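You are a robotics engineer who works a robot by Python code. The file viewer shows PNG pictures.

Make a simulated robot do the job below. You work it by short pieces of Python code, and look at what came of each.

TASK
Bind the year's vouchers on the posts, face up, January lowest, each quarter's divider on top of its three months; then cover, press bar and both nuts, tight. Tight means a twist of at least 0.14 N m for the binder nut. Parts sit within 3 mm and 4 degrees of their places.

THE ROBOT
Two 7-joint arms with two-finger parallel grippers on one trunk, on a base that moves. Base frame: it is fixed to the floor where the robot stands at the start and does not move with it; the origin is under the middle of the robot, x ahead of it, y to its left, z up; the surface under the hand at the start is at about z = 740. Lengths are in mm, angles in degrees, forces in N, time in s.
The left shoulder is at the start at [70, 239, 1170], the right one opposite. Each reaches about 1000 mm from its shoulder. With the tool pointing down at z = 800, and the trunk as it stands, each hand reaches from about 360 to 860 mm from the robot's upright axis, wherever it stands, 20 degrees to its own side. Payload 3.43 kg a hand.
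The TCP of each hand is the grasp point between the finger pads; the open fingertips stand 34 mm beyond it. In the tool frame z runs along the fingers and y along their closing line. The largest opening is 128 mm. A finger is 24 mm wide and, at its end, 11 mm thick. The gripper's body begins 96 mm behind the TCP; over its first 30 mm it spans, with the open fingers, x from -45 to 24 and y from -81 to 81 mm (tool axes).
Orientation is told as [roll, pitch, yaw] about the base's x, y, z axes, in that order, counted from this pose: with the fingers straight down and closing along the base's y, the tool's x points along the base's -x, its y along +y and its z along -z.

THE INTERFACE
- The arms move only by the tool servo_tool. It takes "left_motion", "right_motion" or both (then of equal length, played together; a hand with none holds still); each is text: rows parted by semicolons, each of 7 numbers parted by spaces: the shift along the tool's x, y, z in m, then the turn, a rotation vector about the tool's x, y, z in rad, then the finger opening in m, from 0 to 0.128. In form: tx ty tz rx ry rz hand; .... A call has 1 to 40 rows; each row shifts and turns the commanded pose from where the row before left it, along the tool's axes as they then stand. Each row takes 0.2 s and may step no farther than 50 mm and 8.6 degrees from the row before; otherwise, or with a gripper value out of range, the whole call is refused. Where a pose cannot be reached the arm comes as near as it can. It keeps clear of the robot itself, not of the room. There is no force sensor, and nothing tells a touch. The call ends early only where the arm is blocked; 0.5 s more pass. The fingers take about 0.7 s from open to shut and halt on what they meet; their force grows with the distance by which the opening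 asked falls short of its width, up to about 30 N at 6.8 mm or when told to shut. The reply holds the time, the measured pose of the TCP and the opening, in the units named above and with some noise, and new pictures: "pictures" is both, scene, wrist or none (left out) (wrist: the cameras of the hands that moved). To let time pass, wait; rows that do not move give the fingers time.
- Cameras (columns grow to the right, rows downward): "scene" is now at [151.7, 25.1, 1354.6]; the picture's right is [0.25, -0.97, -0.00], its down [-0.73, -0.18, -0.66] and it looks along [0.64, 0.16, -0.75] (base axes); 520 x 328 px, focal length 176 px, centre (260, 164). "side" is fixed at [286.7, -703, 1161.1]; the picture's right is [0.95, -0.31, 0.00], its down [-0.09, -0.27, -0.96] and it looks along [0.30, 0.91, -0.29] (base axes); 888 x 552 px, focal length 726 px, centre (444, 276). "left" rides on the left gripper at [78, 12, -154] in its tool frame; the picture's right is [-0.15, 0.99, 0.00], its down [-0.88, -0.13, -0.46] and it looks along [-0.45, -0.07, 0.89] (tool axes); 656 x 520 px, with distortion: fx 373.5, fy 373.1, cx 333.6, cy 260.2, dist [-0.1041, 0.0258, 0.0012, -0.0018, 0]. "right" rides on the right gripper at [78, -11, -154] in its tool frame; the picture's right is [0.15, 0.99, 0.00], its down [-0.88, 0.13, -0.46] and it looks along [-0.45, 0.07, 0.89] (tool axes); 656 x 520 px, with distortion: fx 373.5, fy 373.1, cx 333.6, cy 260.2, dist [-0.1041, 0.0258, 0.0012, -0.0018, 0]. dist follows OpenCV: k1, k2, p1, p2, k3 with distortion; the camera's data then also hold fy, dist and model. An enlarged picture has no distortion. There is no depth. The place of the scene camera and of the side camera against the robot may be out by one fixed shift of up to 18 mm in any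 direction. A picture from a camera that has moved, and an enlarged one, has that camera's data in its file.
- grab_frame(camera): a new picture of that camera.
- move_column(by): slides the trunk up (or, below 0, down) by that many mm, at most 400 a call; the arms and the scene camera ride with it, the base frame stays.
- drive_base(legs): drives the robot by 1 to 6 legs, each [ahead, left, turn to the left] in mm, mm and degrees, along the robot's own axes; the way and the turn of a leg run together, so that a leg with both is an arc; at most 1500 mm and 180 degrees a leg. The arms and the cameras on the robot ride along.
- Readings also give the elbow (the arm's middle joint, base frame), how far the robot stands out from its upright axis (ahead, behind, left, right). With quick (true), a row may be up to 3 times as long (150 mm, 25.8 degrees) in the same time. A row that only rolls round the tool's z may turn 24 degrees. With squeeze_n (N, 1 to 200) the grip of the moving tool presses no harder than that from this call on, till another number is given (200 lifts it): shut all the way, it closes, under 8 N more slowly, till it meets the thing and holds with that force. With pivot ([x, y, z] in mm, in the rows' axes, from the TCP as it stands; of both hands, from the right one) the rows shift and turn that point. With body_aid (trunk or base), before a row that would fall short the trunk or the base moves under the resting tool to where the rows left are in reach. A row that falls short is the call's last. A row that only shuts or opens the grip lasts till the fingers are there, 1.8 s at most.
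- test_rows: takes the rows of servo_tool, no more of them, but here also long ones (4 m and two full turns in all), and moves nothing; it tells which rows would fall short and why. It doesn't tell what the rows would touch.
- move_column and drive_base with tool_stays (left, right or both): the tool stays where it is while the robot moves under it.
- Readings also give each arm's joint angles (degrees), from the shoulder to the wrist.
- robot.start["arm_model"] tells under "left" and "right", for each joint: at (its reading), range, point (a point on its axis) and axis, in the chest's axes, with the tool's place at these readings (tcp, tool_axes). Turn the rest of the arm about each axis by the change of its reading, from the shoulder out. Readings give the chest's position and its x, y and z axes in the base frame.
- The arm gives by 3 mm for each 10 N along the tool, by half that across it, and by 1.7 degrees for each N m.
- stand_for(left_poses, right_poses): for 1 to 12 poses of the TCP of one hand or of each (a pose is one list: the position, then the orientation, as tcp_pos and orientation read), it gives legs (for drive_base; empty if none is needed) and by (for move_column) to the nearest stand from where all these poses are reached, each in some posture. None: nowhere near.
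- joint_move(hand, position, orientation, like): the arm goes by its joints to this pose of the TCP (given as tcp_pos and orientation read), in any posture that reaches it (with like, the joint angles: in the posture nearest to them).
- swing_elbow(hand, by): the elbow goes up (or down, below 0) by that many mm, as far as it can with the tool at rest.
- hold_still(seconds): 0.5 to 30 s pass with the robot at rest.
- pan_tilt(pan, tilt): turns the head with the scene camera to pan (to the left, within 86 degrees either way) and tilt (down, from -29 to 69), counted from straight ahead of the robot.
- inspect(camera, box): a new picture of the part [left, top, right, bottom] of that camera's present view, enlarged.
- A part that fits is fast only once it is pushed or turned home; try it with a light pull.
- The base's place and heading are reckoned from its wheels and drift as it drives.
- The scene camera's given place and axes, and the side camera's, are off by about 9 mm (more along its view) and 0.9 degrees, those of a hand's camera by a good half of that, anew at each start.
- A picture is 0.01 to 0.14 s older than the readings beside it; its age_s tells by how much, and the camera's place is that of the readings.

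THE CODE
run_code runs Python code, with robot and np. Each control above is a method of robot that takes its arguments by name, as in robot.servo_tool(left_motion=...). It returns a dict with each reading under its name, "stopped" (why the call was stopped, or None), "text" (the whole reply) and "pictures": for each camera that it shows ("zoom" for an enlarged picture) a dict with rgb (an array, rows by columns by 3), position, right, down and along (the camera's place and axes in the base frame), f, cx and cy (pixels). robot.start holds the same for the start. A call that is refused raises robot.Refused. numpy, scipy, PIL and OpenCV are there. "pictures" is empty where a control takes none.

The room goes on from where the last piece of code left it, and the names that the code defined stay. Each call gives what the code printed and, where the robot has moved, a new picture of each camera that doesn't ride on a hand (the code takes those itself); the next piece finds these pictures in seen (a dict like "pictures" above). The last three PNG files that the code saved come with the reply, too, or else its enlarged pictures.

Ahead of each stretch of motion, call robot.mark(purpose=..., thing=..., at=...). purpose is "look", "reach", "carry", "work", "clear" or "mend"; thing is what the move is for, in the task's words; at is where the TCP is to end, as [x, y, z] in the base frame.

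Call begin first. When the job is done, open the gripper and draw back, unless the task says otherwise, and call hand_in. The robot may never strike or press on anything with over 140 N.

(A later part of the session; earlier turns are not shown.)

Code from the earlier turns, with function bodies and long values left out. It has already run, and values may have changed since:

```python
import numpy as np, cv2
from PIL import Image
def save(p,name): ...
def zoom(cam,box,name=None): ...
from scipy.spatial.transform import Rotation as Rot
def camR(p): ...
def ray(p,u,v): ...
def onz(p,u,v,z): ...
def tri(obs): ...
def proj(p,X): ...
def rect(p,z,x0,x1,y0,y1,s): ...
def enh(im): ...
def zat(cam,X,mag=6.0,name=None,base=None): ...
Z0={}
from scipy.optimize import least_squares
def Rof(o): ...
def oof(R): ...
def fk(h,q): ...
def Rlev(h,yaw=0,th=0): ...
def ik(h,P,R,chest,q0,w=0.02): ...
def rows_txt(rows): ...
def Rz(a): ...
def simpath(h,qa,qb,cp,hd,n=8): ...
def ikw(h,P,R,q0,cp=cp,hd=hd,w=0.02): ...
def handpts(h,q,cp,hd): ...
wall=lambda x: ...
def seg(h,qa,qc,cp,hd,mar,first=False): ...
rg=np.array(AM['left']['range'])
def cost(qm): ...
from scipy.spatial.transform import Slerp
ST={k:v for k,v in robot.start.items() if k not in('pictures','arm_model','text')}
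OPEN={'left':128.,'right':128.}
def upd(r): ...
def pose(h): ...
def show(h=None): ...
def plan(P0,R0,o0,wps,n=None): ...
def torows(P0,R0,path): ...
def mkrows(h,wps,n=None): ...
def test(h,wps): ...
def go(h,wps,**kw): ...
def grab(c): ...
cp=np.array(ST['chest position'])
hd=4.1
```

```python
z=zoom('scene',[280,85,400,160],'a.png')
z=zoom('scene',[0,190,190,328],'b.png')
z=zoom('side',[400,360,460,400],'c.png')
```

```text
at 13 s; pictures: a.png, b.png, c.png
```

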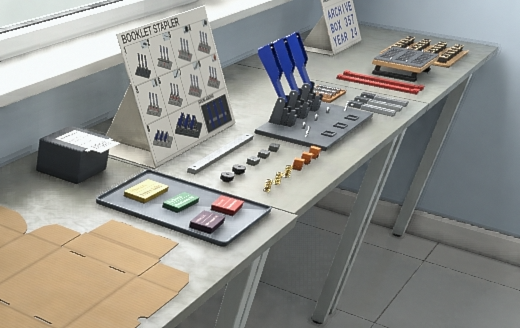

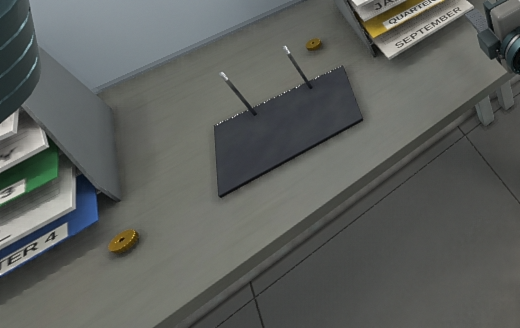

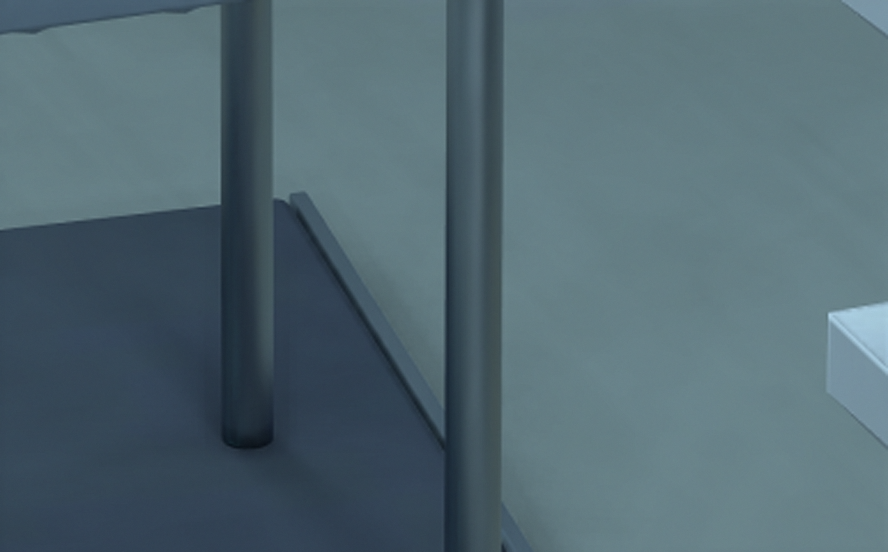

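```python
def simrows(h,path,q0=None,every=2):
    q=np.array(ST[h+'_joint angles'] if q0 is None else q0,float)
    for i,(P,R,o) in enumerate(path):
        q,e=ikw(h,P,R,q,cp,hd,w=0.05)
        W,_,_=handpts(h,q,cp,hd)
        if i%every==0 or i==len(path)-1:
            dh=np.linalg.norm(W-np.c_[np.clip(W[:,0],10,130),np.full(len(W),500),np.full(len(W),1020)],axis=1).min()
            print(i,P,q,round(e,1),'elbow',Rz(hd)@fk(h,q)[2][3]+cp,'wall',round((wall(W[:,0])-W[:,1]).min()),'handle',round(dh))
    return q
def byw(Wp,R): return np.array(Wp,float)+236*R[:,2]
Ra=Rof([0,-45,4]);Rb=Rof([0,-80,4]);Rc=Rlev('left',0)
Rb=Rc@Rot.from_euler('z',0,degrees=True).as_matrix()
Rh=Rof([0,-90,2])
Rmid=Slerp([0,1],Rot.from_matrix([Rh,Rc]))(0.25).as_matrix()
wpsL=[(byw([215,455,1320],Ra),Ra,50,35,40),(byw([200,410,1190],Rmid),Rmid,30,35,60),(np.array([395,385,900.]),Rc,22,38)]
P0,R0_=pose('left');pth=plan(P0,R0_,70,wpsL);q=simrows('left',pth)
test('left',wpsL)
```

```text
0 [ 220.1  453.7 1143.3] [102.2 -20.   73.9  97.9  78.7 112.   99.1] 28.9 elbow [ 157.9  180.  1267.3] wall 10 handle 134
2 [ 278.8  458.4 1146.9] [ 97.7 -20.   68.6  99.   97.3 112.  104. ] 24.2 elbow [ 163.6  179.5 1238.6] wall 17 handle 193
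4 [ 337.5  463.1 1150.4] [ 88.  -20.   58.4 102.6 120.7 112.  112.8] 10.8 elbow [ 168.9  177.4 1173.7] wall 36 handle 208
6 [ 383.   458.1 1158.8] [ 79.4 -20.   51.1 107.1 141.3 109.  120.3] 0.0 elbow [ 164.9  174.9 1115.6] wall 55 handle 179
8 [ 401.1  447.9 1167.2] [ 71.6 -20.   46.1 112.3 157.4 103.1 120.3] 0.0 elbow [ 154.   172.4 1062.7] wall 66 handle 157
10 [ 416.3  434.1 1176.2] [ 67.1 -20.   39.4 112.8 161.   96.1 121.1] 31.4 elbow [ 144.8  169.1 1034.8] wall 86 handle 170
12 [ 425.9  422.8 1173.7] [ 55.2 -20.   25.9 115.4 161.   79.4 130. ] 67.9 elbow [109.9 160.6 962.7] wall 115 handle 175
14 [ 428.5  410.8 1139. ] [ 46.  -20.   20.3 116.1 161.   68.5 124.2] 75.8 elbow [ 72.6 155.1 910.5] wall 141 handle 160
16 [ 419.6  403.9 1075.5] [ 26.3  24.5 -15.2 115.3 161.   46.6 169. ] 49.9 elbow [-59.6 452.4 831.9] wall 36 handle 109
18 [ 410.7  397.  1011.7] [ 23.   35.7 -22.9 114.  161.   40.5 169. ] 24.3 elbow [-100.7  519.   854.8] wall -34 handle 90
20 [401.7 390.2 947.9] [ 22.4  42.8 -31.  112.1 159.9  37.6 166. ] 0.0 elbow [-120.   556.9  879.6] wall -74 handle 97
22 [395. 385. 900.] [ 19.1  41.7 -32.8 108.7 150.3  34.4 162.6] 0.0 elbow [-134.8  548.7  865.6] wall -67 handle 118
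23 rows: left hand would fall short: row 11, 12, 13, 14, 15, 16, 17, 18, 19, 20, 21, 22, 23 (row 11: joint 2, 5 at its end (1 is at the shoulder); short by 7.0 mm and 5.0 degrees; another posture of the arm reaches the last pose; with body_aid the robot looks for a place from which the rows are in reach)
at 13 s; pictures: scene, side
```

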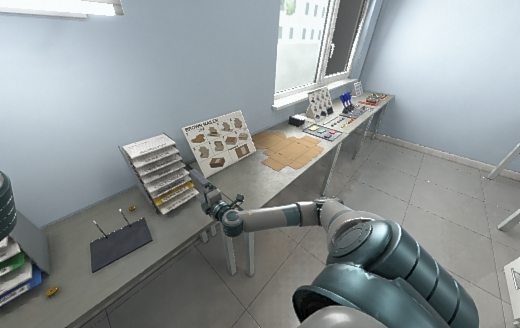

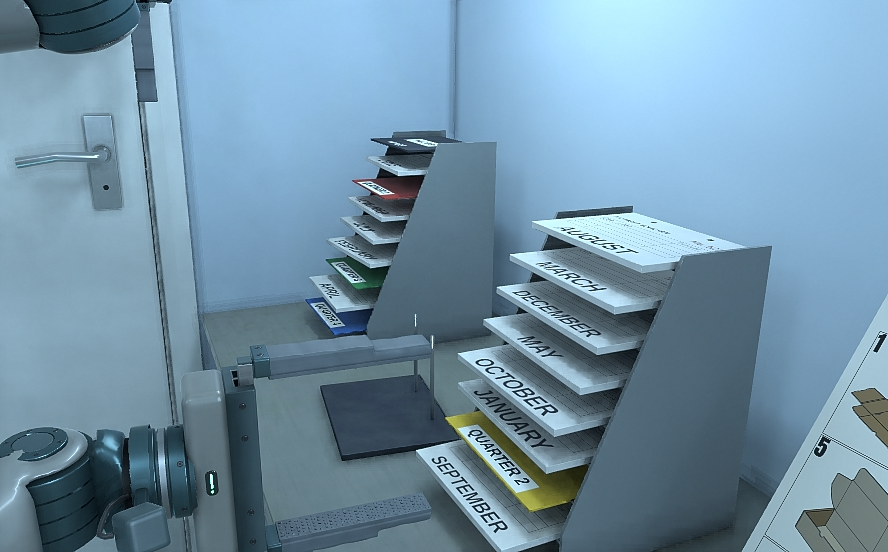

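```python
qs=np.array(ST['left_joint angles']);qs[1]=-23;qs[5]=114.5
Rc=Rlev('right',4)
qb,e=ikw('left',[395,385,900],Rc,[8,13,0,110,0,-30,100],cp,hd);print(qb,e)
HP=np.array([[0,45,34],[0,-45,34],[24,67,-96],[24,-67,-96],[-45,67,-96],[-45,-67,-96],[30,67,-160],[-45,-67,-160],[110,12,-160],[100,40,-180],[100,-20,-180],[0,0,0]],float)
from math import comb
def bez(C,s): n=len(C)-1;return sum(comb(n,i)*s**i*(1-s)**(n-i)*C[i] for i in range(n+1))
ss=np.linspace(0,1,15)
def resid(x):
    C=[qs]+list(x.reshape(3,7))+[qb];out=[];Q=np.array([bez(C,s) for s in ss]);T=[]
    for s,q in zip(ss,Q):
        W,P,p=handpts('left',q,cp,hd);T.append(p)
        out+=list(np.maximum(0,min(85,50+200*s)-(wall(W[:,0])-W[:,1])))
        out+=list(np.maximum(0,90-np.linalg.norm(W-np.c_[np.clip(W[:,0],10,130),np.full(len(W),500),np.full(len(W),1020)],axis=1)))
        rk=np.maximum(W[:,2]-1050,(425+np.clip(W[:,2]-775,0,270)*0.5-W[:,0]));out+=list(np.maximum(0,min(70,40+300*(1-s))-rk))
        out+=list(np.maximum(0,q-(rg[:,1]-min(12,80*s)))*5)+list(np.maximum(0,rg[:,0]+min(12,60*s)-q)*5)
    return np.r_[out,0.8*np.diff(Q,axis=0).ravel(),0.12*np.diff(np.array(T),axis=0).ravel()]
best=None
for x0 in ([[80,-15,30,100,76,100,95],[50,-10,0,110,60,30,95],[30,5,0,110,20,-20,100]],[[70,-20,20,100,120,100,95],[40,-15,-20,110,90,20,95],[25,0,-10,110,20,-20,100]]):
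    s=least_squares(resid,np.array(x0,float).ravel(),max_nfev=25);print(s.cost)
    if best is None or s.cost<best.cost: best=s
C=[qs]+list(best.x.reshape(3,7))+[qb]
for s in np.linspace(0,1,11):
    q=bez(C,s);W,P,p=handpts('left',q,cp,hd);print(round(s,1),q,'tcp',W[11],'z',fk('left',q)[1][:,2],'wall',round((wall(W[:,0])-W[:,1]).min()),'elbow',W[15]-[0,65,0])
```

```text
[ 10.2  13.1  -1.3 109.3   2.4 -29.5 101. ] 0.0005605485551070216
1979.053423111403
1949.7876795762136
0.0 [ 97.1 -23.   65.2 104.   76.1 114.5  95.3] tcp [ 193.4  460.1 1147.4] z [ 0.  0. -1.] wall 52 elbow [ 154.1  156.7 1234.9]
0.1 [ 76.8 -18.8  27.8  82.6  83.7 108.   92.3] tcp [ 309.2  472.9 1197.2] z [-0.1  0.7 -0.7] wall 64 elbow [ 158.6  173.5 1105.9]
0.2 [ 61.2 -12.3   7.   73.7  79.7  96.1  91.7] tcp [ 366.7  468.1 1172.8] z [-0.1  1.  -0.2] wall 88 elbow [133.5 208.  997.7]
0.3 [49.  -5.4 -2.2 73.5 69.3 81.1 92.6] tcp [ 387.1  470.  1153. ] z [0.  0.9 0.3] wall 85 elbow [ 90.5 251.3 915.6]
0.4 [39.   0.8 -4.1 78.4 56.6 64.8 94. ] tcp [ 388.1  463.7 1145.3] z [0.2 0.7 0.7] wall 89 elbow [ 39.5 292.5 858.2]
0.5 [30.6  5.3 -2.1 85.9 44.4 48.6 95.6] tcp [ 380.5  451.5 1136. ] z [0.3 0.5 0.8] wall 106 elbow [-12.1 323.7 819.9]
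0.6 [23.5  7.9  1.1 93.8 34.3 33.1 97. ] tcp [ 372.9  439.  1115.5] z [0.5 0.2 0.8] wall 109 elbow [-60.  341.6 794.1]
0.7 [ 17.4   8.9   3.5 100.7  26.5  18.3  98.1] tcp [ 370.6  425.3 1079.7] z [0.7 0.1 0.7] wall 112 elbow [-101.5  347.6  776.4]
0.8 [ 12.8   9.1   4.  105.6  20.2   3.8  98.9] tcp [ 375.6  405.6 1028.3] z [0.8 0.  0.5] wall 127 elbow [-133.9  347.2  765.1]
0.9 [ 10.1   9.9   2.3 108.4  13.3 -11.6  99.7] tcp [386.  382.5 964.4] z [ 1.  -0.   0.3] wall 129 elbow [-153.5  350.5  760.4]
1.0 [ 10.2  13.1  -1.3 109.3   2.4 -29.5 101. ] tcp [395. 385. 900.] z [ 1. -0. -0.] wall 108 elbow [-155.   371.6  764.8]
at 13 s; pictures: none, as the robot has not moved
```

```python
def jpath(h,C,o0,o1,dmax=40,amax=7.6):
    ss=np.linspace(0,1,300);F=[fk(h,bez(C,s)) for s in ss]
    Ps=np.array([Rz(hd)@f[0]+cp for f in F]);Rs=[Rz(hd)@f[1] for f in F]
    P0,R0=pose(h);dP=P0-Ps[0];dR=Rot.from_matrix(R0@Rs[0].T).as_rotvec()
    Ps=Ps+np.outer((1-ss)**2,dP);Rs=[Rot.from_rotvec(dR*(1-s)**2).as_matrix()@R for s,R in zip(ss,Rs)]
    c=np.r_[0,np.cumsum([max(np.linalg.norm(Ps[i+1]-Ps[i])/dmax,np.degrees(Rot.from_matrix(Rs[i].T@Rs[i+1]).magnitude())/amax) for i in range(299)])]
    N=int(np.ceil(c[-1]));idx=[min(299,int(np.searchsorted(c,c[-1]*(k+1)/N-1e-9))) for k in range(N)]
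    return [(Ps[i],Rs[i],o0+(o1-o0)*min(1,3*ss[i])) for i in idx]
pth=jpath('left',C,70,24);print(len(pth))
q=simrows('left',pth,every=3)
P0,R0_=pose('left');rowsL=torows(P0,R0_,pth)
print(robot.test_rows(left_motion=rows_txt(rowsL))['text'])
```

```text
34
0 [ 221.3  461.5 1156.9] [ 98.6 -20.   67.   94.   76.3 112.   97.1] 30.0 elbow [ 162.3  179.  1245.7] wall 31 handle 148
3 [ 275.   470.4 1187. ] [ 83.9 -20.   40.3  88.2  84.  112.   94.2] 10.7 elbow [ 167.1  171.  1152.4] wall 53 handle 185
6 [ 319.6  466.2 1192.7] [ 76.7 -20.   28.6  80.8  82.7 106.4  93.3] 0.0 elbow [ 161.1  165.4 1105.2] wall 72 handle 210
9 [ 356.3  462.6 1180.5] [ 68.2 -19.1  19.9  74.7  77.4  96.7  93.3] 0.0 elbow [ 148.5  167.  1047.9] wall 86 handle 228
12 [ 379.7  464.1 1163.3] [ 58.8 -15.4  11.3  71.9  71.1  87.4  93.9] 0.0 elbow [127.9 187.1 983.8] wall 98 handle 241
15 [ 391.4  466.2 1150.7] [49.4 -9.1  3.  72.5 64.7 77.8 94.5] 0.0 elbow [ 96.6 227.2 920.4] wall 89 handle 231
18 [ 392.2  462.3 1144.2] [40.6 -0.2 -4.5 76.8 58.7 67.6 94. ] 0.0 elbow [ 53.1 285.8 866.6] wall 90 handle 214
21 [ 384.3  451.4 1136.6] [32.5  9.5 -9.5 84.3 54.7 55.9 90.6] 0.0 elbow [ -0.6 351.8 830.6] wall 106 handle 182
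24 [ 373.7  436.4 1111.2] [ 23.5  17.8 -10.4  94.5  54.5  39.8  82.1] 0.0 elbow [-65.8 407.  807.5] wall 81 handle 127
27 [ 373.2  414.1 1050.8] [ 14.5  16.2  -3.4 103.8  58.3  15.8  67.5] 0.0 elbow [-123.5  395.7  779.5] wall 87 handle 99
30 [385.3 383.7 969.1] [ 11.1   2.1   9.9 108.2  45.7 -15.5  61.9] 0.0 elbow [-137.5  298.   756.1] wall 146 handle 117
33 [395. 385. 900.] [ 12.3  -4.1  15.4 109.3  25.4 -34.9  61.4] 0.0 elbow [-126.   255.4  758.6] wall 152 handle 141
every row is in reach
at 13 s; pictures: scene, side
```

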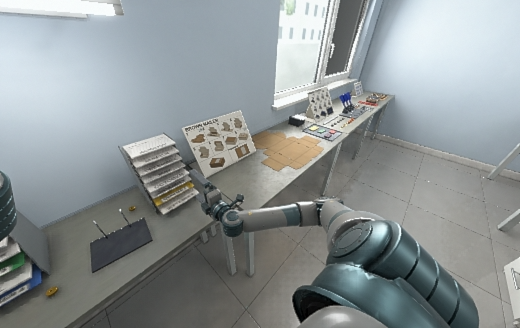

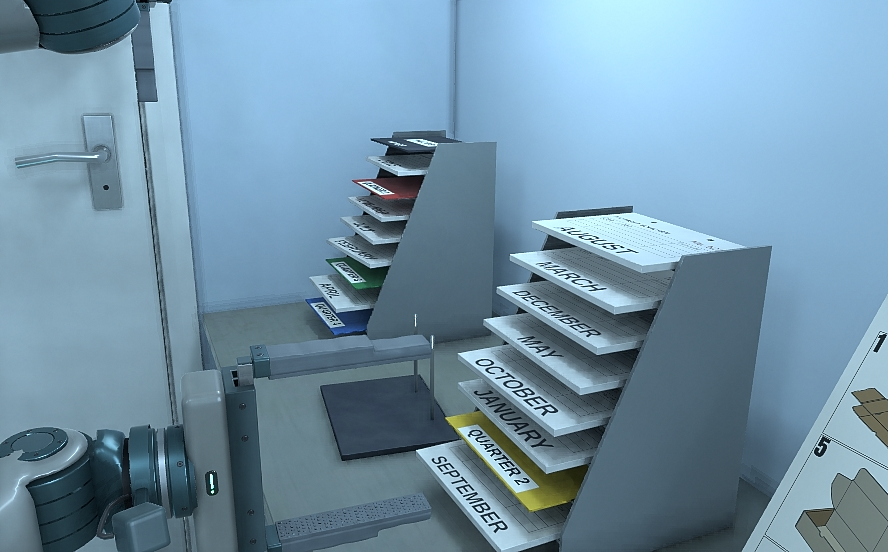

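```python
robot.mark(purpose='reach',thing='February voucher',at=[395,385,900])
r=upd(robot.pan_tilt(pan=3,tilt=36))
r=upd(robot.servo_tool(left_motion=rows_txt(rowsL[:22]),pictures='none'));show('left');print(ST['stands out'])
el=np.array(ST['left_elbow']);q=np.array(ST['left_joint angles'])
if el[1]<380 and not r['stopped'] and np.linalg.norm(pose('left')[0]-pth[21][0])<5:
    P0,R0_=pose('left');rr=torows(P0,R0_,pth[22:])
    qe=simrows('left',pth[22:],every=3)
    if all((Rz(hd)@fk('left',qe)[2][3]+cp)[1:2]<430):
        r=upd(robot.servo_tool(left_motion=rows_txt(rr),pictures='none'));OPEN['left']=24;print(r['text'])
L4=grab('left');save(L4,'left.png')
```

```text
Traceback (most recent call last):
  File "code29", line 4, in <module>
    r=upd(robot.servo_tool(left_motion=rows_txt(rowsL[:22]),pictures='none'));show('left');print(ST['stands out'])
          ~~~~~~~~~~~~~~~~^^^^^^^^^^^^^^^^^^^^^^^^^^^^^^^^^^^^^^^^^^^^^^^^^^
Refused: row 3 steps farther than a row can; nothing moved
at 14 s; pictures: scene, side
```

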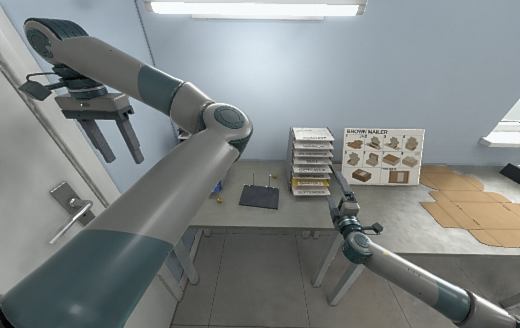

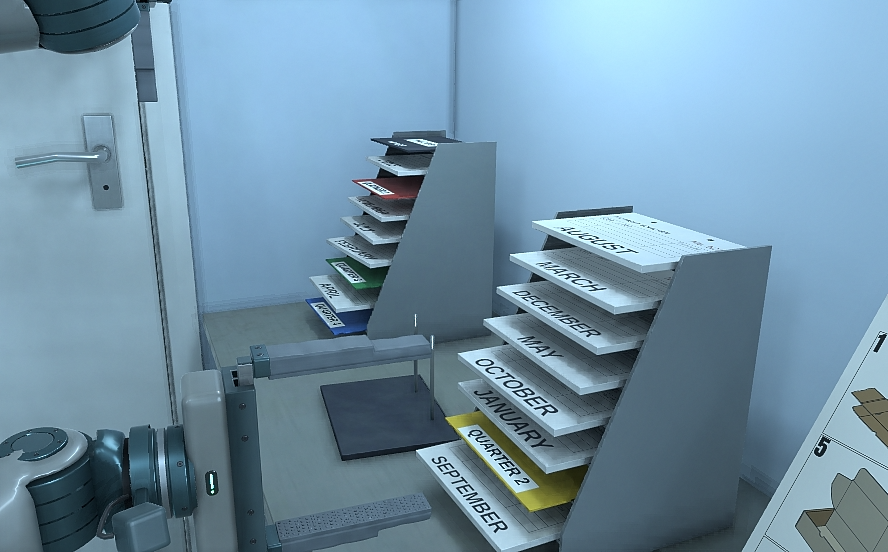

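```python
def jpath(h,C,o0,o1,dmax=40,amax=7.9,M=3000):
    ss=np.linspace(0,1,M);F=[fk(h,bez(C,s)) for s in ss]
    Ps=np.array([Rz(hd)@f[0]+cp for f in F]);Rs=[Rz(hd)@f[1] for f in F]
    P0,R0=pose(h);dP=P0-Ps[0];dR=Rot.from_matrix(R0@Rs[0].T).as_rotvec()
    Ps=Ps+np.outer((1-ss)**2,dP);Rs=[Rot.from_rotvec(dR*(1-s)**2).as_matrix()@R for s,R in zip(ss,Rs)]
    c=np.r_[0,np.cumsum([max(np.linalg.norm(Ps[i+1]-Ps[i])/dmax,np.degrees(Rot.from_matrix(Rs[i].T@Rs[i+1]).magnitude())/amax) for i in range(M-1)])]
    N=int(np.ceil(c[-1]));idx=[min(M-1,int(np.searchsorted(c,c[-1]*(k+1)/N-1e-9))) for k in range(N)]
    return [(Ps[i],Rs[i],o0+(o1-o0)*min(1,3*ss[i])) for i in idx]
pth=jpath('left',C,70,24,M=1500);P0,R0_=pose('left');rowsL=torows(P0,R0_,pth)
A=np.array(rowsL);print(len(A),np.linalg.norm(A[:,:3],axis=1).max()*1000,np.degrees(np.linalg.norm(A[:,3:6],axis=1).max()))
t=robot.test_rows(left_motion=rows_txt(rowsL))['text'];print(t)
if 'every row' in t:
  r=upd(robot.servo_tool(left_motion=rows_txt(rowsL[:22]),pictures='none'));show('left');print(ST['stands out'])
  el=np.array(ST['left_elbow'])
  if el[1]<380 and not r['stopped'] and np.linalg.norm(pose('left')[0]-pth[21][0])<5:
    P0,R0_=pose('left');rr=torows(P0,R0_,pth[22:])
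    qe=simrows('left',pth[22:],every=3)
    if (Rz(hd)@fk('left',qe)[2][3]+cp)[1]<430:
        r=upd(robot.servo_tool(left_motion=rows_txt(rr),pictures='none'));OPEN['left']=24;print(r['text'])
L4=grab('left');save(L4,'left.png')
```

```text
33 31.32411512641334 7.9514811496911015
every row is in reach
left [380.9, 448.9, 1131.8] [-172.8, 33.6, 66.7] open 24.0 elbow [-15.6, 389.2, 829.3] q [31.0, 15.4, -14.7, 88.1, 60.4, 56.2, 85.5]
[748.0, 299.0, 417.0, 624.0]
at 19 s; pictures: scene, side, left.png
```

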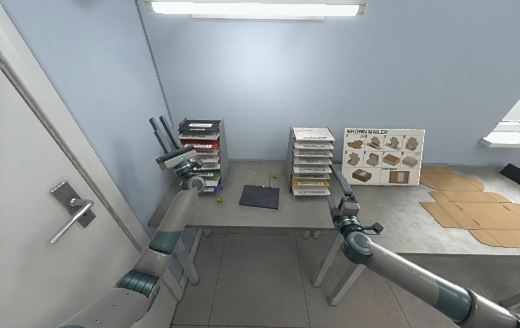

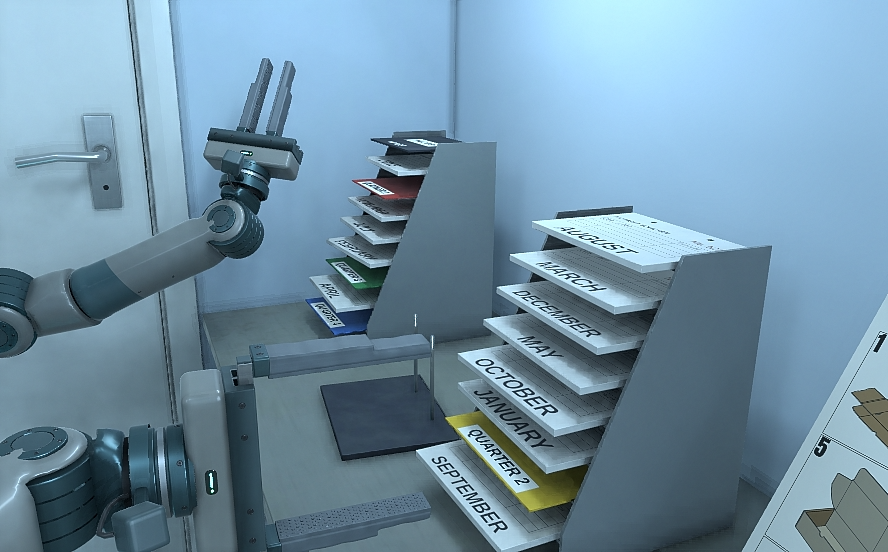

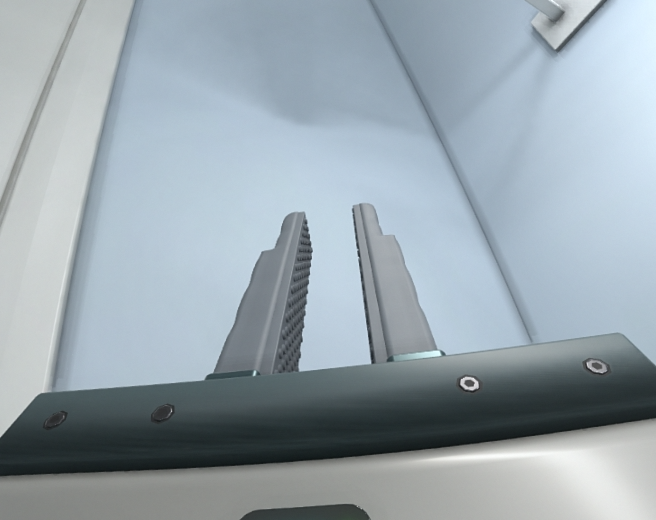

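```python
CAL=[]
def calshot(h,cams=('side','scene')):
    P,R=pose(h);d={'h':h,'P':P,'R':R,'o':ST[h+'_opening']}
    for c in cams: d[c]=zat(c,P+R[:,2]*15,6)
    CAL.append(d);return d
d=calshot('left')
OPEN['left']=24
qe=simrows('left',pth[22:],every=1)
```

```text
0 [ 378.   443.4 1126.1] [ 28.6  18.4 -15.8  89.8  60.   51.7  83.2] 0.0 elbow [-35.7 410.6 826.1] wall 81 handle 150
1 [ 374.5  438.  1115.3] [ 25.5  21.1 -15.7  93.4  60.8  46.   79.3] 0.0 elbow [-58.8 428.5 820.3] wall 60 handle 132
2 [ 372.1  432.1 1100.2] [ 22.2  23.  -14.9  97.   62.6  39.7  74.4] 0.0 elbow [-81.7 440.4 814.2] wall 46 handle 116
3 [ 371.4  425.1 1080.5] [ 18.9  23.6 -13.1 100.4  65.5  32.4  68.4] 0.0 elbow [-103.1  443.7  806.3] wall 41 handle 105
4 [ 372.7  416.2 1056.3] [ 15.8  22.2 -10.1 103.2  69.6  23.9  60.6] 0.0 elbow [-121.8  434.5  795. ] wall 48 handle 99
5 [ 375.8  405.8 1029.4] [ 12.9  16.8  -3.8 105.4  73.6  11.7  50.6] 0.1 elbow [-134.9  398.4  776.8] wall 83 handle 100
6 [ 380.1  394.5 1000.5] [ 12.8  25.5 -13.3 107.  103.5  19.3  24.5] 0.2 elbow [-145.4  454.   796.8] wall 26 handle 107
7 [384.9 384.5 971.6] [ 14.3  32.2 -21.6 108.1 118.6  26.2  12.5] 0.1 elbow [-145.   494.4  820. ] wall -14 handle 116
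8 [389.3 378.1 944. ] [ 16.7  36.9 -28.6 108.8 129.6  31.9   3.7] 0.0 elbow [-138.9  521.7  841.2] wall -41 handle 126
9 [392.8 377.8 919.4] [ 19.6  40.4 -34.4 109.2 138.7  37.1  -4.3] 0.0 elbow [-130.2  541.1  860.5] wall -59 handle 135
10 [395. 385. 900.] [ 22.4  42.9 -38.9 109.3 146.1  42.2 -11.5] 0.0 elbow [-121.7  554.8  876.8] wall -72 handle 141
at 19 s; pictures: 092_zoom.png, 094_zoom.png
```

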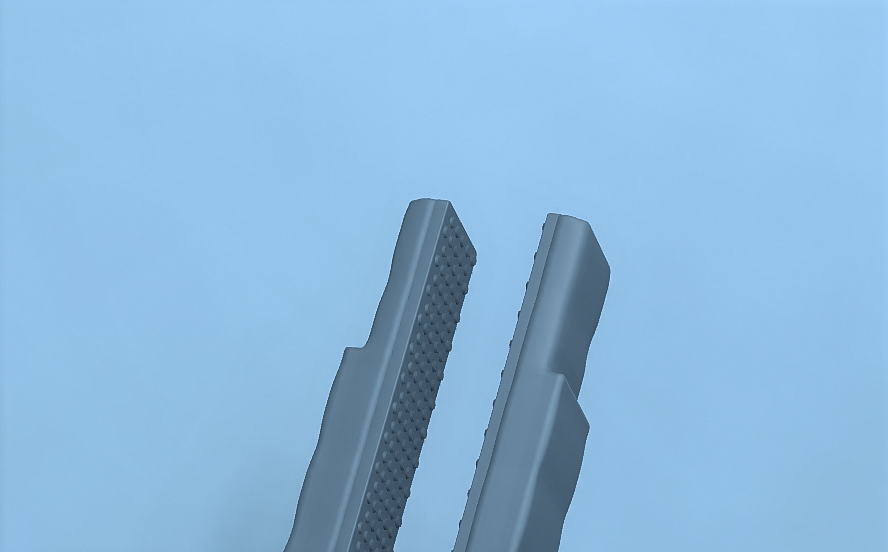

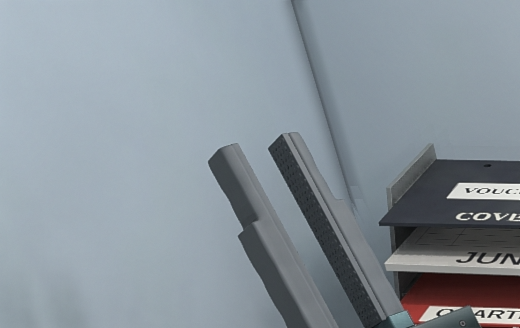

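```python
cp=np.array(ST['chest position'])
qs=np.array(ST['left_joint angles'])
qb,e=ikw('left',[395,378,900],Rlev('right',8),[8,5,0,110,0,-30,100],cp,hd);print(qb,e)
for mids in ([[24,8,-12,95,0,55,100],[14,3,-8,105,-5,20,105]],[[24,5,-15,95,-10,60,100],[12,0,-12,108,-10,10,105]]):
    C2=[qs]+[np.array(m,float) for m in mids]+[qb]
    p2=jpath('left',C2,24,24,M=600);print(len(p2));simrows('left',p2,every=2)
```

```text
[ 10.3   6.6   1.4 110.1  -2.5 -31.1  98.4] 0.00045261880426814276
14
0 [ 362.8  414.4 1142.2] [ 30.7  16.8 -18.4  88.2  54.4  58.9  85.9] 0.0 elbow [-19.9 397.9 829.9] wall 95 handle 164
2 [ 336.9  339.2 1147.6] [ 29.6  19.7 -24.9  91.9  44.8  58.6  82.5] 0.0 elbow [-31.9 414.9 828.9] wall 77 handle 167
4 [ 338.   275.9 1127. ] [ 26.8  21.8 -28.6  96.9  41.1  48.   74.8] 0.0 elbow [-51.8 425.9 821.8] wall 64 handle 181
6 [ 362.4  264.3 1088.5] [ 21.8  20.  -24.4 101.3  45.1  31.5  65.1] 0.0 elbow [-79.7 413.4 801.9] wall 74 handle 188
8 [ 386.1  283.9 1041.4] [ 15.9  12.2 -12.5 104.6  48.3  11.8  55.5] 0.0 elbow [-109.4  360.9  773.2] wall 123 handle 182
10 [400.  317.5 987.1] [ 12.6  -0.7   3.4 107.2  40.6 -10.3  52.6] 0.0 elbow [-123.3  273.2  757.6] wall 207 handle 171
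12 [400.4 357.2 929. ] [ 13.   -9.1  14.9 109.3  27.7 -27.7  55.3] 0.0 elbow [-118.8  217.3  762. ] wall 187 handle 158
13 [395. 378. 900.] [ 13.6 -11.3  19.1 110.1  21.5 -35.   56.9] 0.0 elbow [-114.6  203.6  765.3] wall 175 handle 151
16
0 [ 364.5  414.9 1141. ] [ 30.9  16.2 -18.2  87.9  54.8  59.2  85.9] 0.0 elbow [-18.  393.8 829.6] wall 99 handle 167
2 [ 338.7  344.2 1148.9] [ 30.3  17.9 -24.3  90.4  45.6  60.9  83.5] 0.0 elbow [-24.5 402.6 828.6] wall 90 handle 174
4 [ 325.2  269.6 1141.7] [ 29.2  19.5 -29.8  94.1  38.8  56.   78.3] 0.0 elbow [-34.1 410.7 825.7] wall 81 handle 195
6 [ 338.   220.4 1113.9] [ 25.9  19.6 -30.9  99.1  38.4  41.8  69.9] 0.0 elbow [-54.7 409.  812.8] wall 80 handle 217
8 [ 364.   222.3 1075.5] [ 20.3  15.9 -24.2 103.   42.8  25.   61.1] 0.0 elbow [-84.5 384.  789.3] wall 102 handle 220
10 [ 386.3  251.2 1029.5] [ 14.5   7.2 -11.3 106.   43.8   6.1  54.1] 0.0 elbow [-114.8  324.2  764.4] wall 159 handle 208
12 [399.  295.5 977.4] [ 11.9  -3.5   3.2 108.2  36.3 -13.1  53.3] 0.0 elbow [-127.2  251.4  756.7] wall 226 handle 188
14 [399.3 349.1 924.3] [ 12.5  -9.7  14.4 109.7  25.8 -28.4  56.2] 0.0 elbow [-121.5  212.2  761.8] wall 194 handle 164
15 [395. 378. 900.] [ 13.4 -10.8  18.6 110.1  21.  -34.8  57.9] 0.0 elbow [-115.8  206.6  764.5] wall 175 handle 151
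at 19 s; pictures: none, as the robot has not moved
```

```python
P0,R0_=pose('left');rr=torows(P0,R0_,p2)
t=robot.test_rows(left_motion=rows_txt(rr))['text'];print(t)
robot.mark(purpose='reach',thing='February voucher',at=[395,378,900])
if 'every row' in t:
    r=upd(robot.servo_tool(left_motion=rows_txt(rr[:9]),pictures='none'));show('left')
    qe=simrows('left',p2[9:],every=2)
    if ST['left_elbow'][1]<440 and (Rz(hd)@fk('left',qe)[2][3]+cp)[1]<330:
        P0,R0_=pose('left')
        r=upd(robot.servo_tool(left_motion=rows_txt(torows(P0,R0_,p2[9:])),pictures='none'));print(r['text'])
L4=grab('left');save(L4,'left.png')
```

```text
every row is in reach
left [365.8, 222.8, 1078.1] [-138.1, -2.8, 79.0] open 24.0 elbow [-82.5, 386.9, 790.6] q [20.8, 16.6, -24.9, 103.4, 44.2, 25.8, 59.7]
0 [ 376.   234.2 1053.7] [ 17.4  12.8 -19.  104.6  46.1  16.4  55.6] 0.0 elbow [-99.8 362.5 777.1] wall 122 handle 216
2 [ 394.   271.6 1004.3] [ 12.6   1.5  -3.7 107.2  42.7  -3.9  51.1] 0.0 elbow [-124.   285.   757.8] wall 198 handle 199
4 [400.7 321.5 950.4] [ 12.   -7.8   9.8 109.   32.1 -21.6  53. ] 0.0 elbow [-125.   223.2  759.4] wall 211 handle 176
6 [395. 378. 900.] [ 13.6 -11.4  19.3 110.1  21.6 -35.1  56.6] 0.0 elbow [-114.2  202.4  765.7] wall 175 handle 151
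time: 24.1
left_tcp_pos: [394.4, 376.3, 899.8]
left_orientation: [-90.0, -0.3, 98.1]
left_opening: 24.0
left_joint angles: [12.7, -9.7, 17.1, 111.0, 19.2, -34.4, 60.8]
left_elbow: [-121.2, 216.6, 762.2]
right_tcp_pos: [391.0, -210.2, 891.3]
right_orientation: [-90.0, 0.0, 92.3]
right_opening: 128.1
right_joint angles: [27.5, 48.0, -55.2, 117.3, -40.3, -57.9, -1.5]
right_elbow: [-37.0, -497.3, 907.1]
left joints allow a turn about the tool's z of: [360.0, 0.0]
trunk travel left (down, up): [-649.0, 291.0]
robot x, y, heading: [-302.2, 25.3, 4.2]
stands out: [754.0, 299.0, 344.0, 624.0]
chest position: [-298.3, 21.7, 1168.4]
chest axes: [[0.9975, 0.0699, -0.003], [-0.0699, 0.9976, 0.001], [0.0031, -0.0008, 1.0]]
head pan, tilt: [3.0, 36.0]
at 24 s; pictures: scene, side, left.png
```

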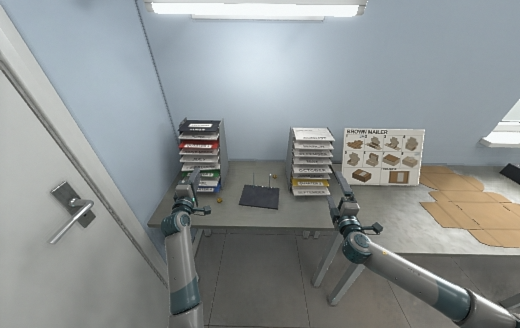

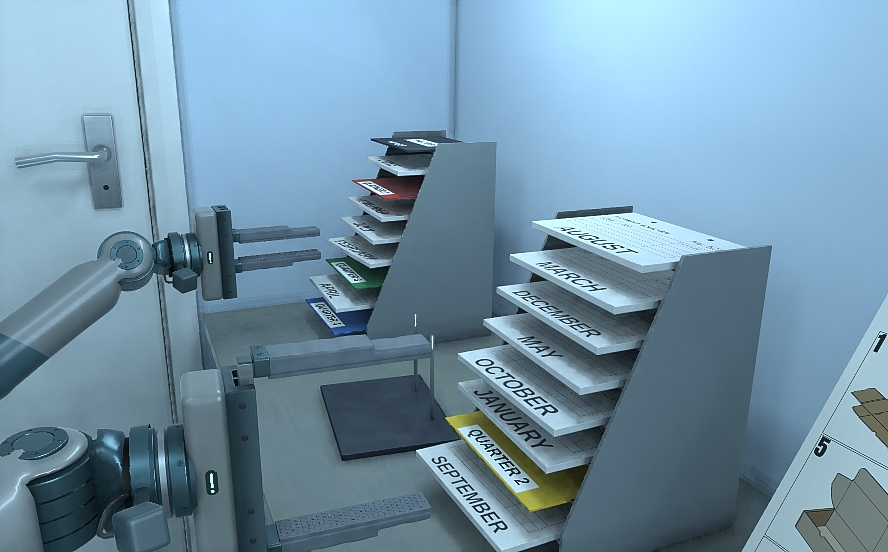

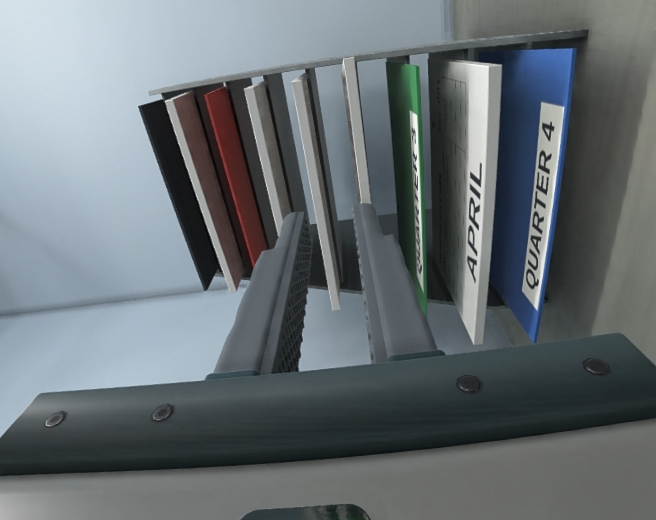

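```python
d=calshot('left')
Z0['l4_up']=zoom('left',[120,60,400,320],'a.png')
Z0['l4_low']=zoom('left',[370,20,656,350],'b.png')
Z0['sc4_l']=zoom('scene',[140,110,290,225],'c.png')
```

```text
at 24 s; pictures: a.png, b.png, c.png
```

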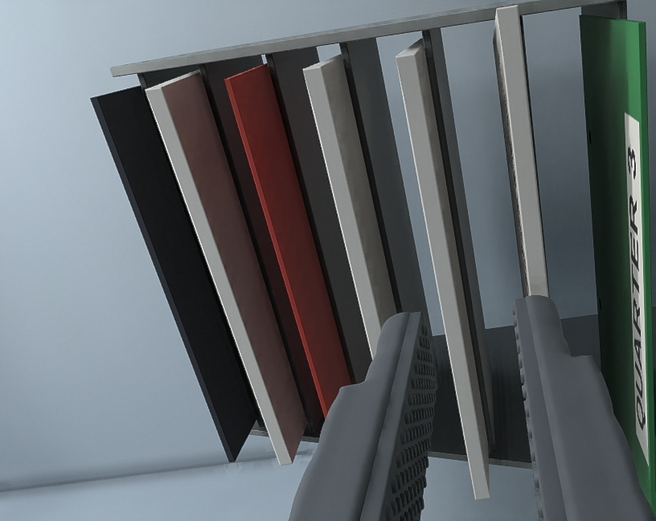

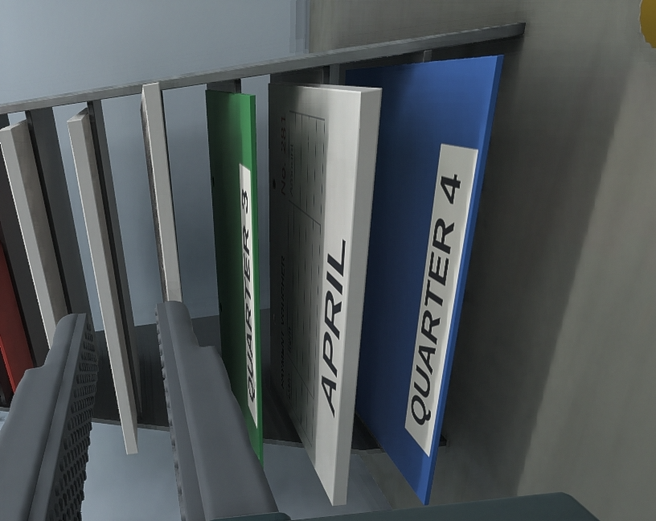

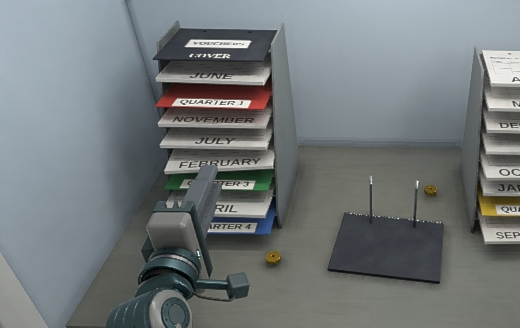

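```python
def mosaic(cam,box,mag,name=None,e=False):
    p=grab(cam);h,w=p['rgb'].shape[:2];bw,bh=int(w/mag),int(h/mag)
    out=np.zeros((int((box[3]-box[1])*mag),int((box[2]-box[0])*mag),3),np.uint8)
    F=p['f']*mag;cx=(p['cx']-box[0])*mag;cy=(p['cy']-box[1])*mag
    for t in range(box[1],box[3],bh-4):
        for l in range(box[0],box[2],bw-4):
            l2=min(l,w-bw);t2=min(t,h-bh);z=zoom(cam,[l2,t2,l2+bw,t2+bh]);s=F/z['f']
            M=np.array([[s,0,cx-0.5-s*(z['cx']-0.5)],[0,s,cy-0.5-s*(z['cy']-0.5)]])
            im=cv2.warpAffine(z['rgb'],M,out.shape[1::-1]);m=cv2.warpAffine(np.ones(z['rgb'].shape[:2],np.uint8),M,out.shape[1::-1],flags=cv2.INTER_NEAREST)
            m=cv2.erode(m,np.ones((5,5),np.uint8))>0;out[m]=im[m]
    q=dict(rgb=out,position=p['position'],right=p['right'],down=p['down'],along=p['along'],f=F,cx=cx,cy=cy)
    if name: Image.fromarray(enh(out) if e else out).save(name)
    return q
Z0['sc_mos']=mosaic('scene',[140,110,360,240],6,'a.png')
m=mosaic('scene',[140,215,420,328],4,'b.png',True)
```

```text
at 24 s; pictures: a.png, b.png
```

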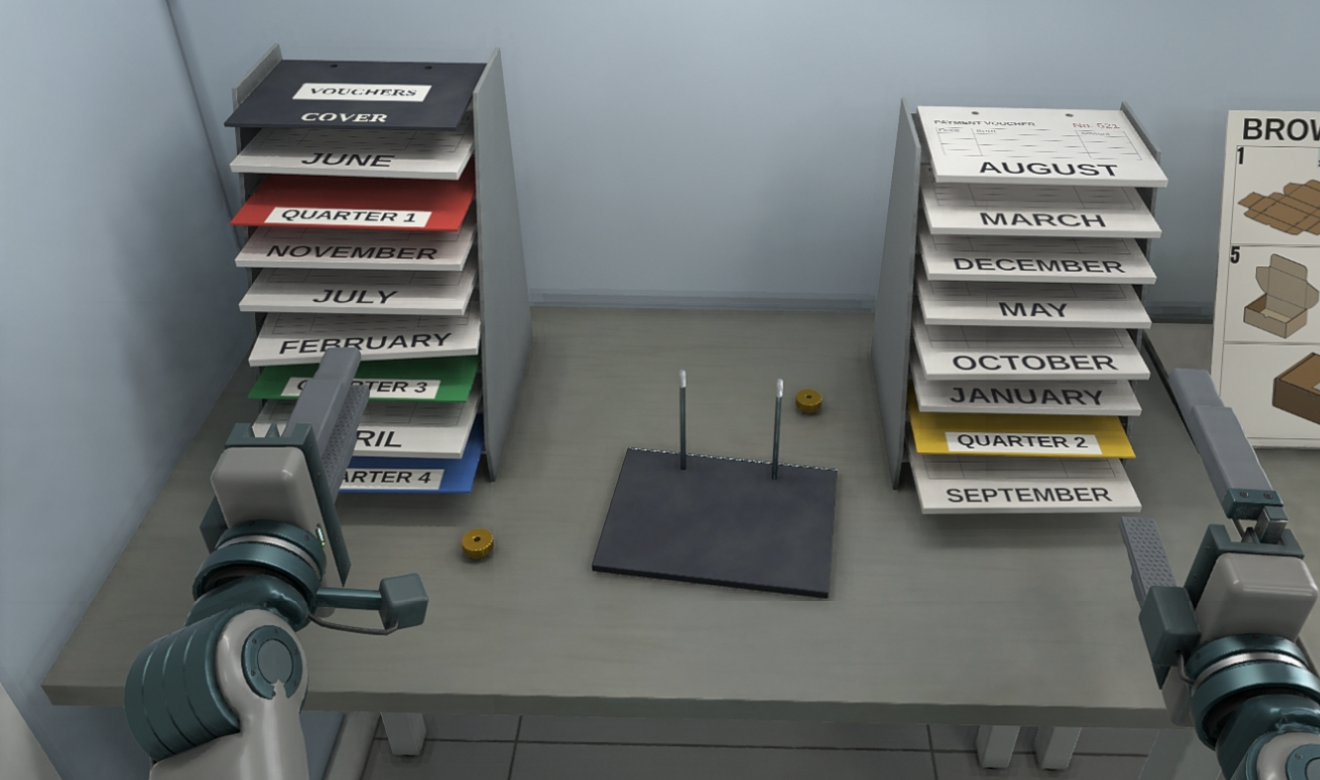

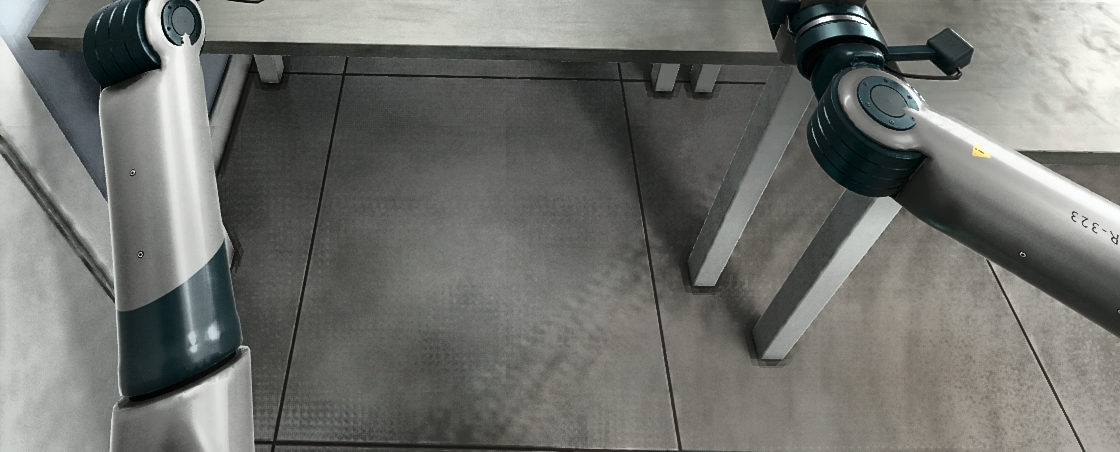

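```python
dR=calshot('right',('scene',))
P,R=pose('right')
dR['sideU']=zoom('side',[340,300,488,392]);dR['sideD']=zoom('side',[340,460,488,552])
def grid(im,step=50,sc=1):
    im=cv2.resize(im,None,fx=sc,fy=sc,interpolation=cv2.INTER_CUBIC).copy()
    return im
Image.fromarray(np.vstack([dR['sideU']['rgb'],dR['sideD']['rgb']])).save('a.png')
Image.fromarray(CAL[1]['side']['rgb']).save('b.png')
Image.fromarray(np.vstack([np.hstack([grid(CAL[1]['scene']['rgb'][60:260,160:360],sc=3),grid(dR['scene']['rgb'][60:260,160:360],sc=3)])])).save('c.png')
```

```text
at 24 s; pictures: a.png, b.png, c.png
```

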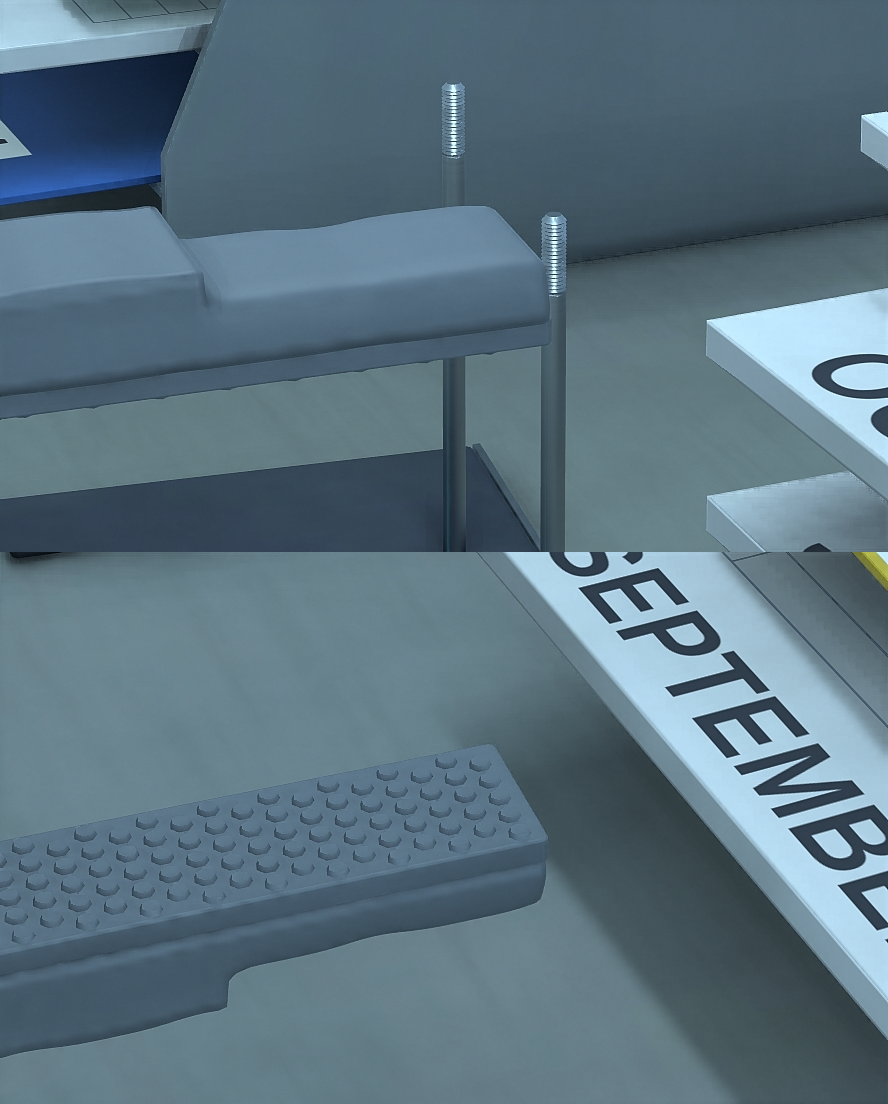

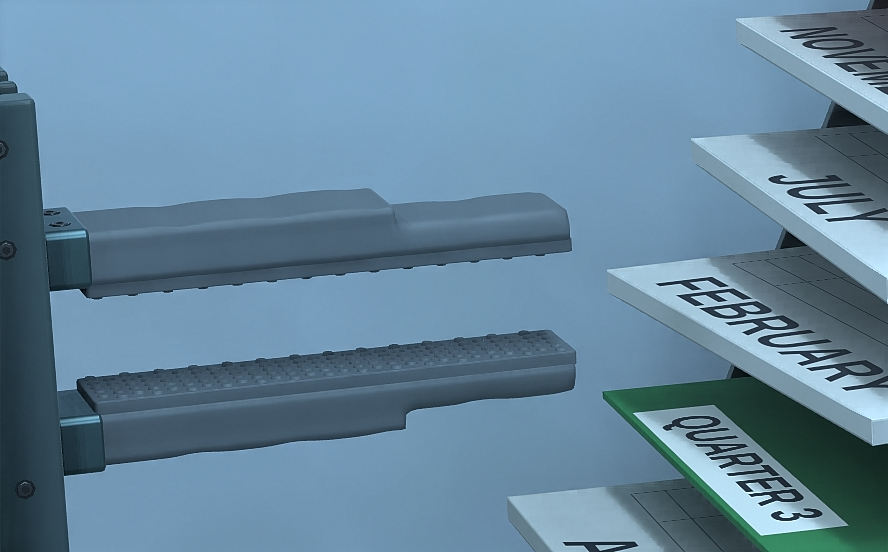

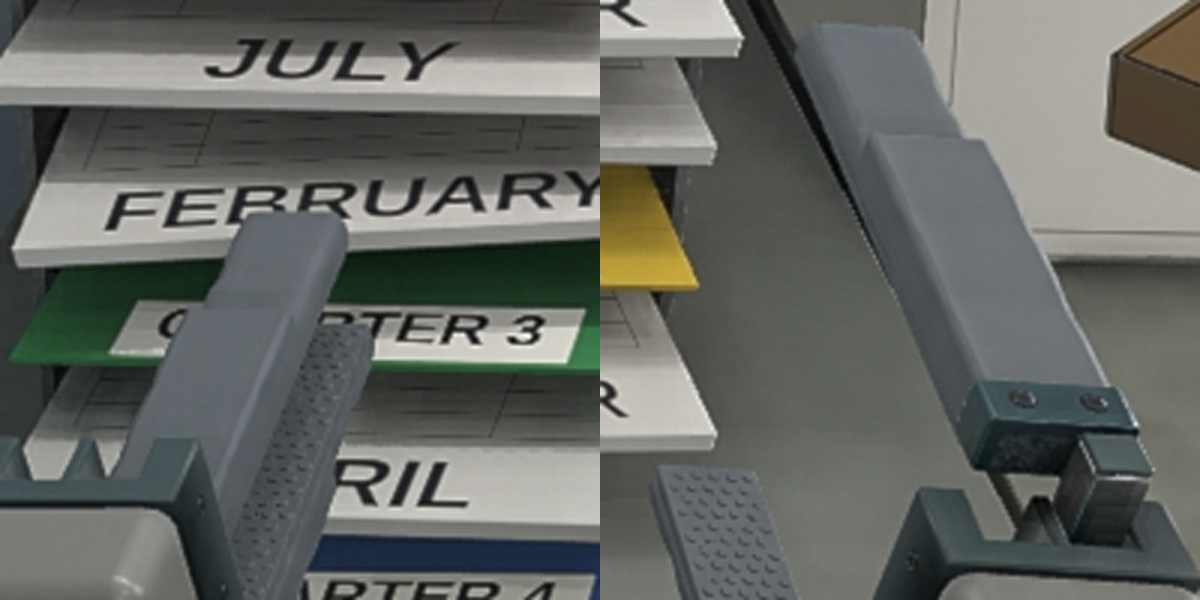

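```python
Z0['sd_L']=mosaic('side',[295,120,505,360],5,'a.png')
Z0['sd_R']=mosaic('side',[405,200,775,552],3,'b.png')
Z0['sd_B']=mosaic('side',[300,300,480,470],5,'c.png')
```

```text
at 24 s; pictures: a.png, b.png, c.png
```

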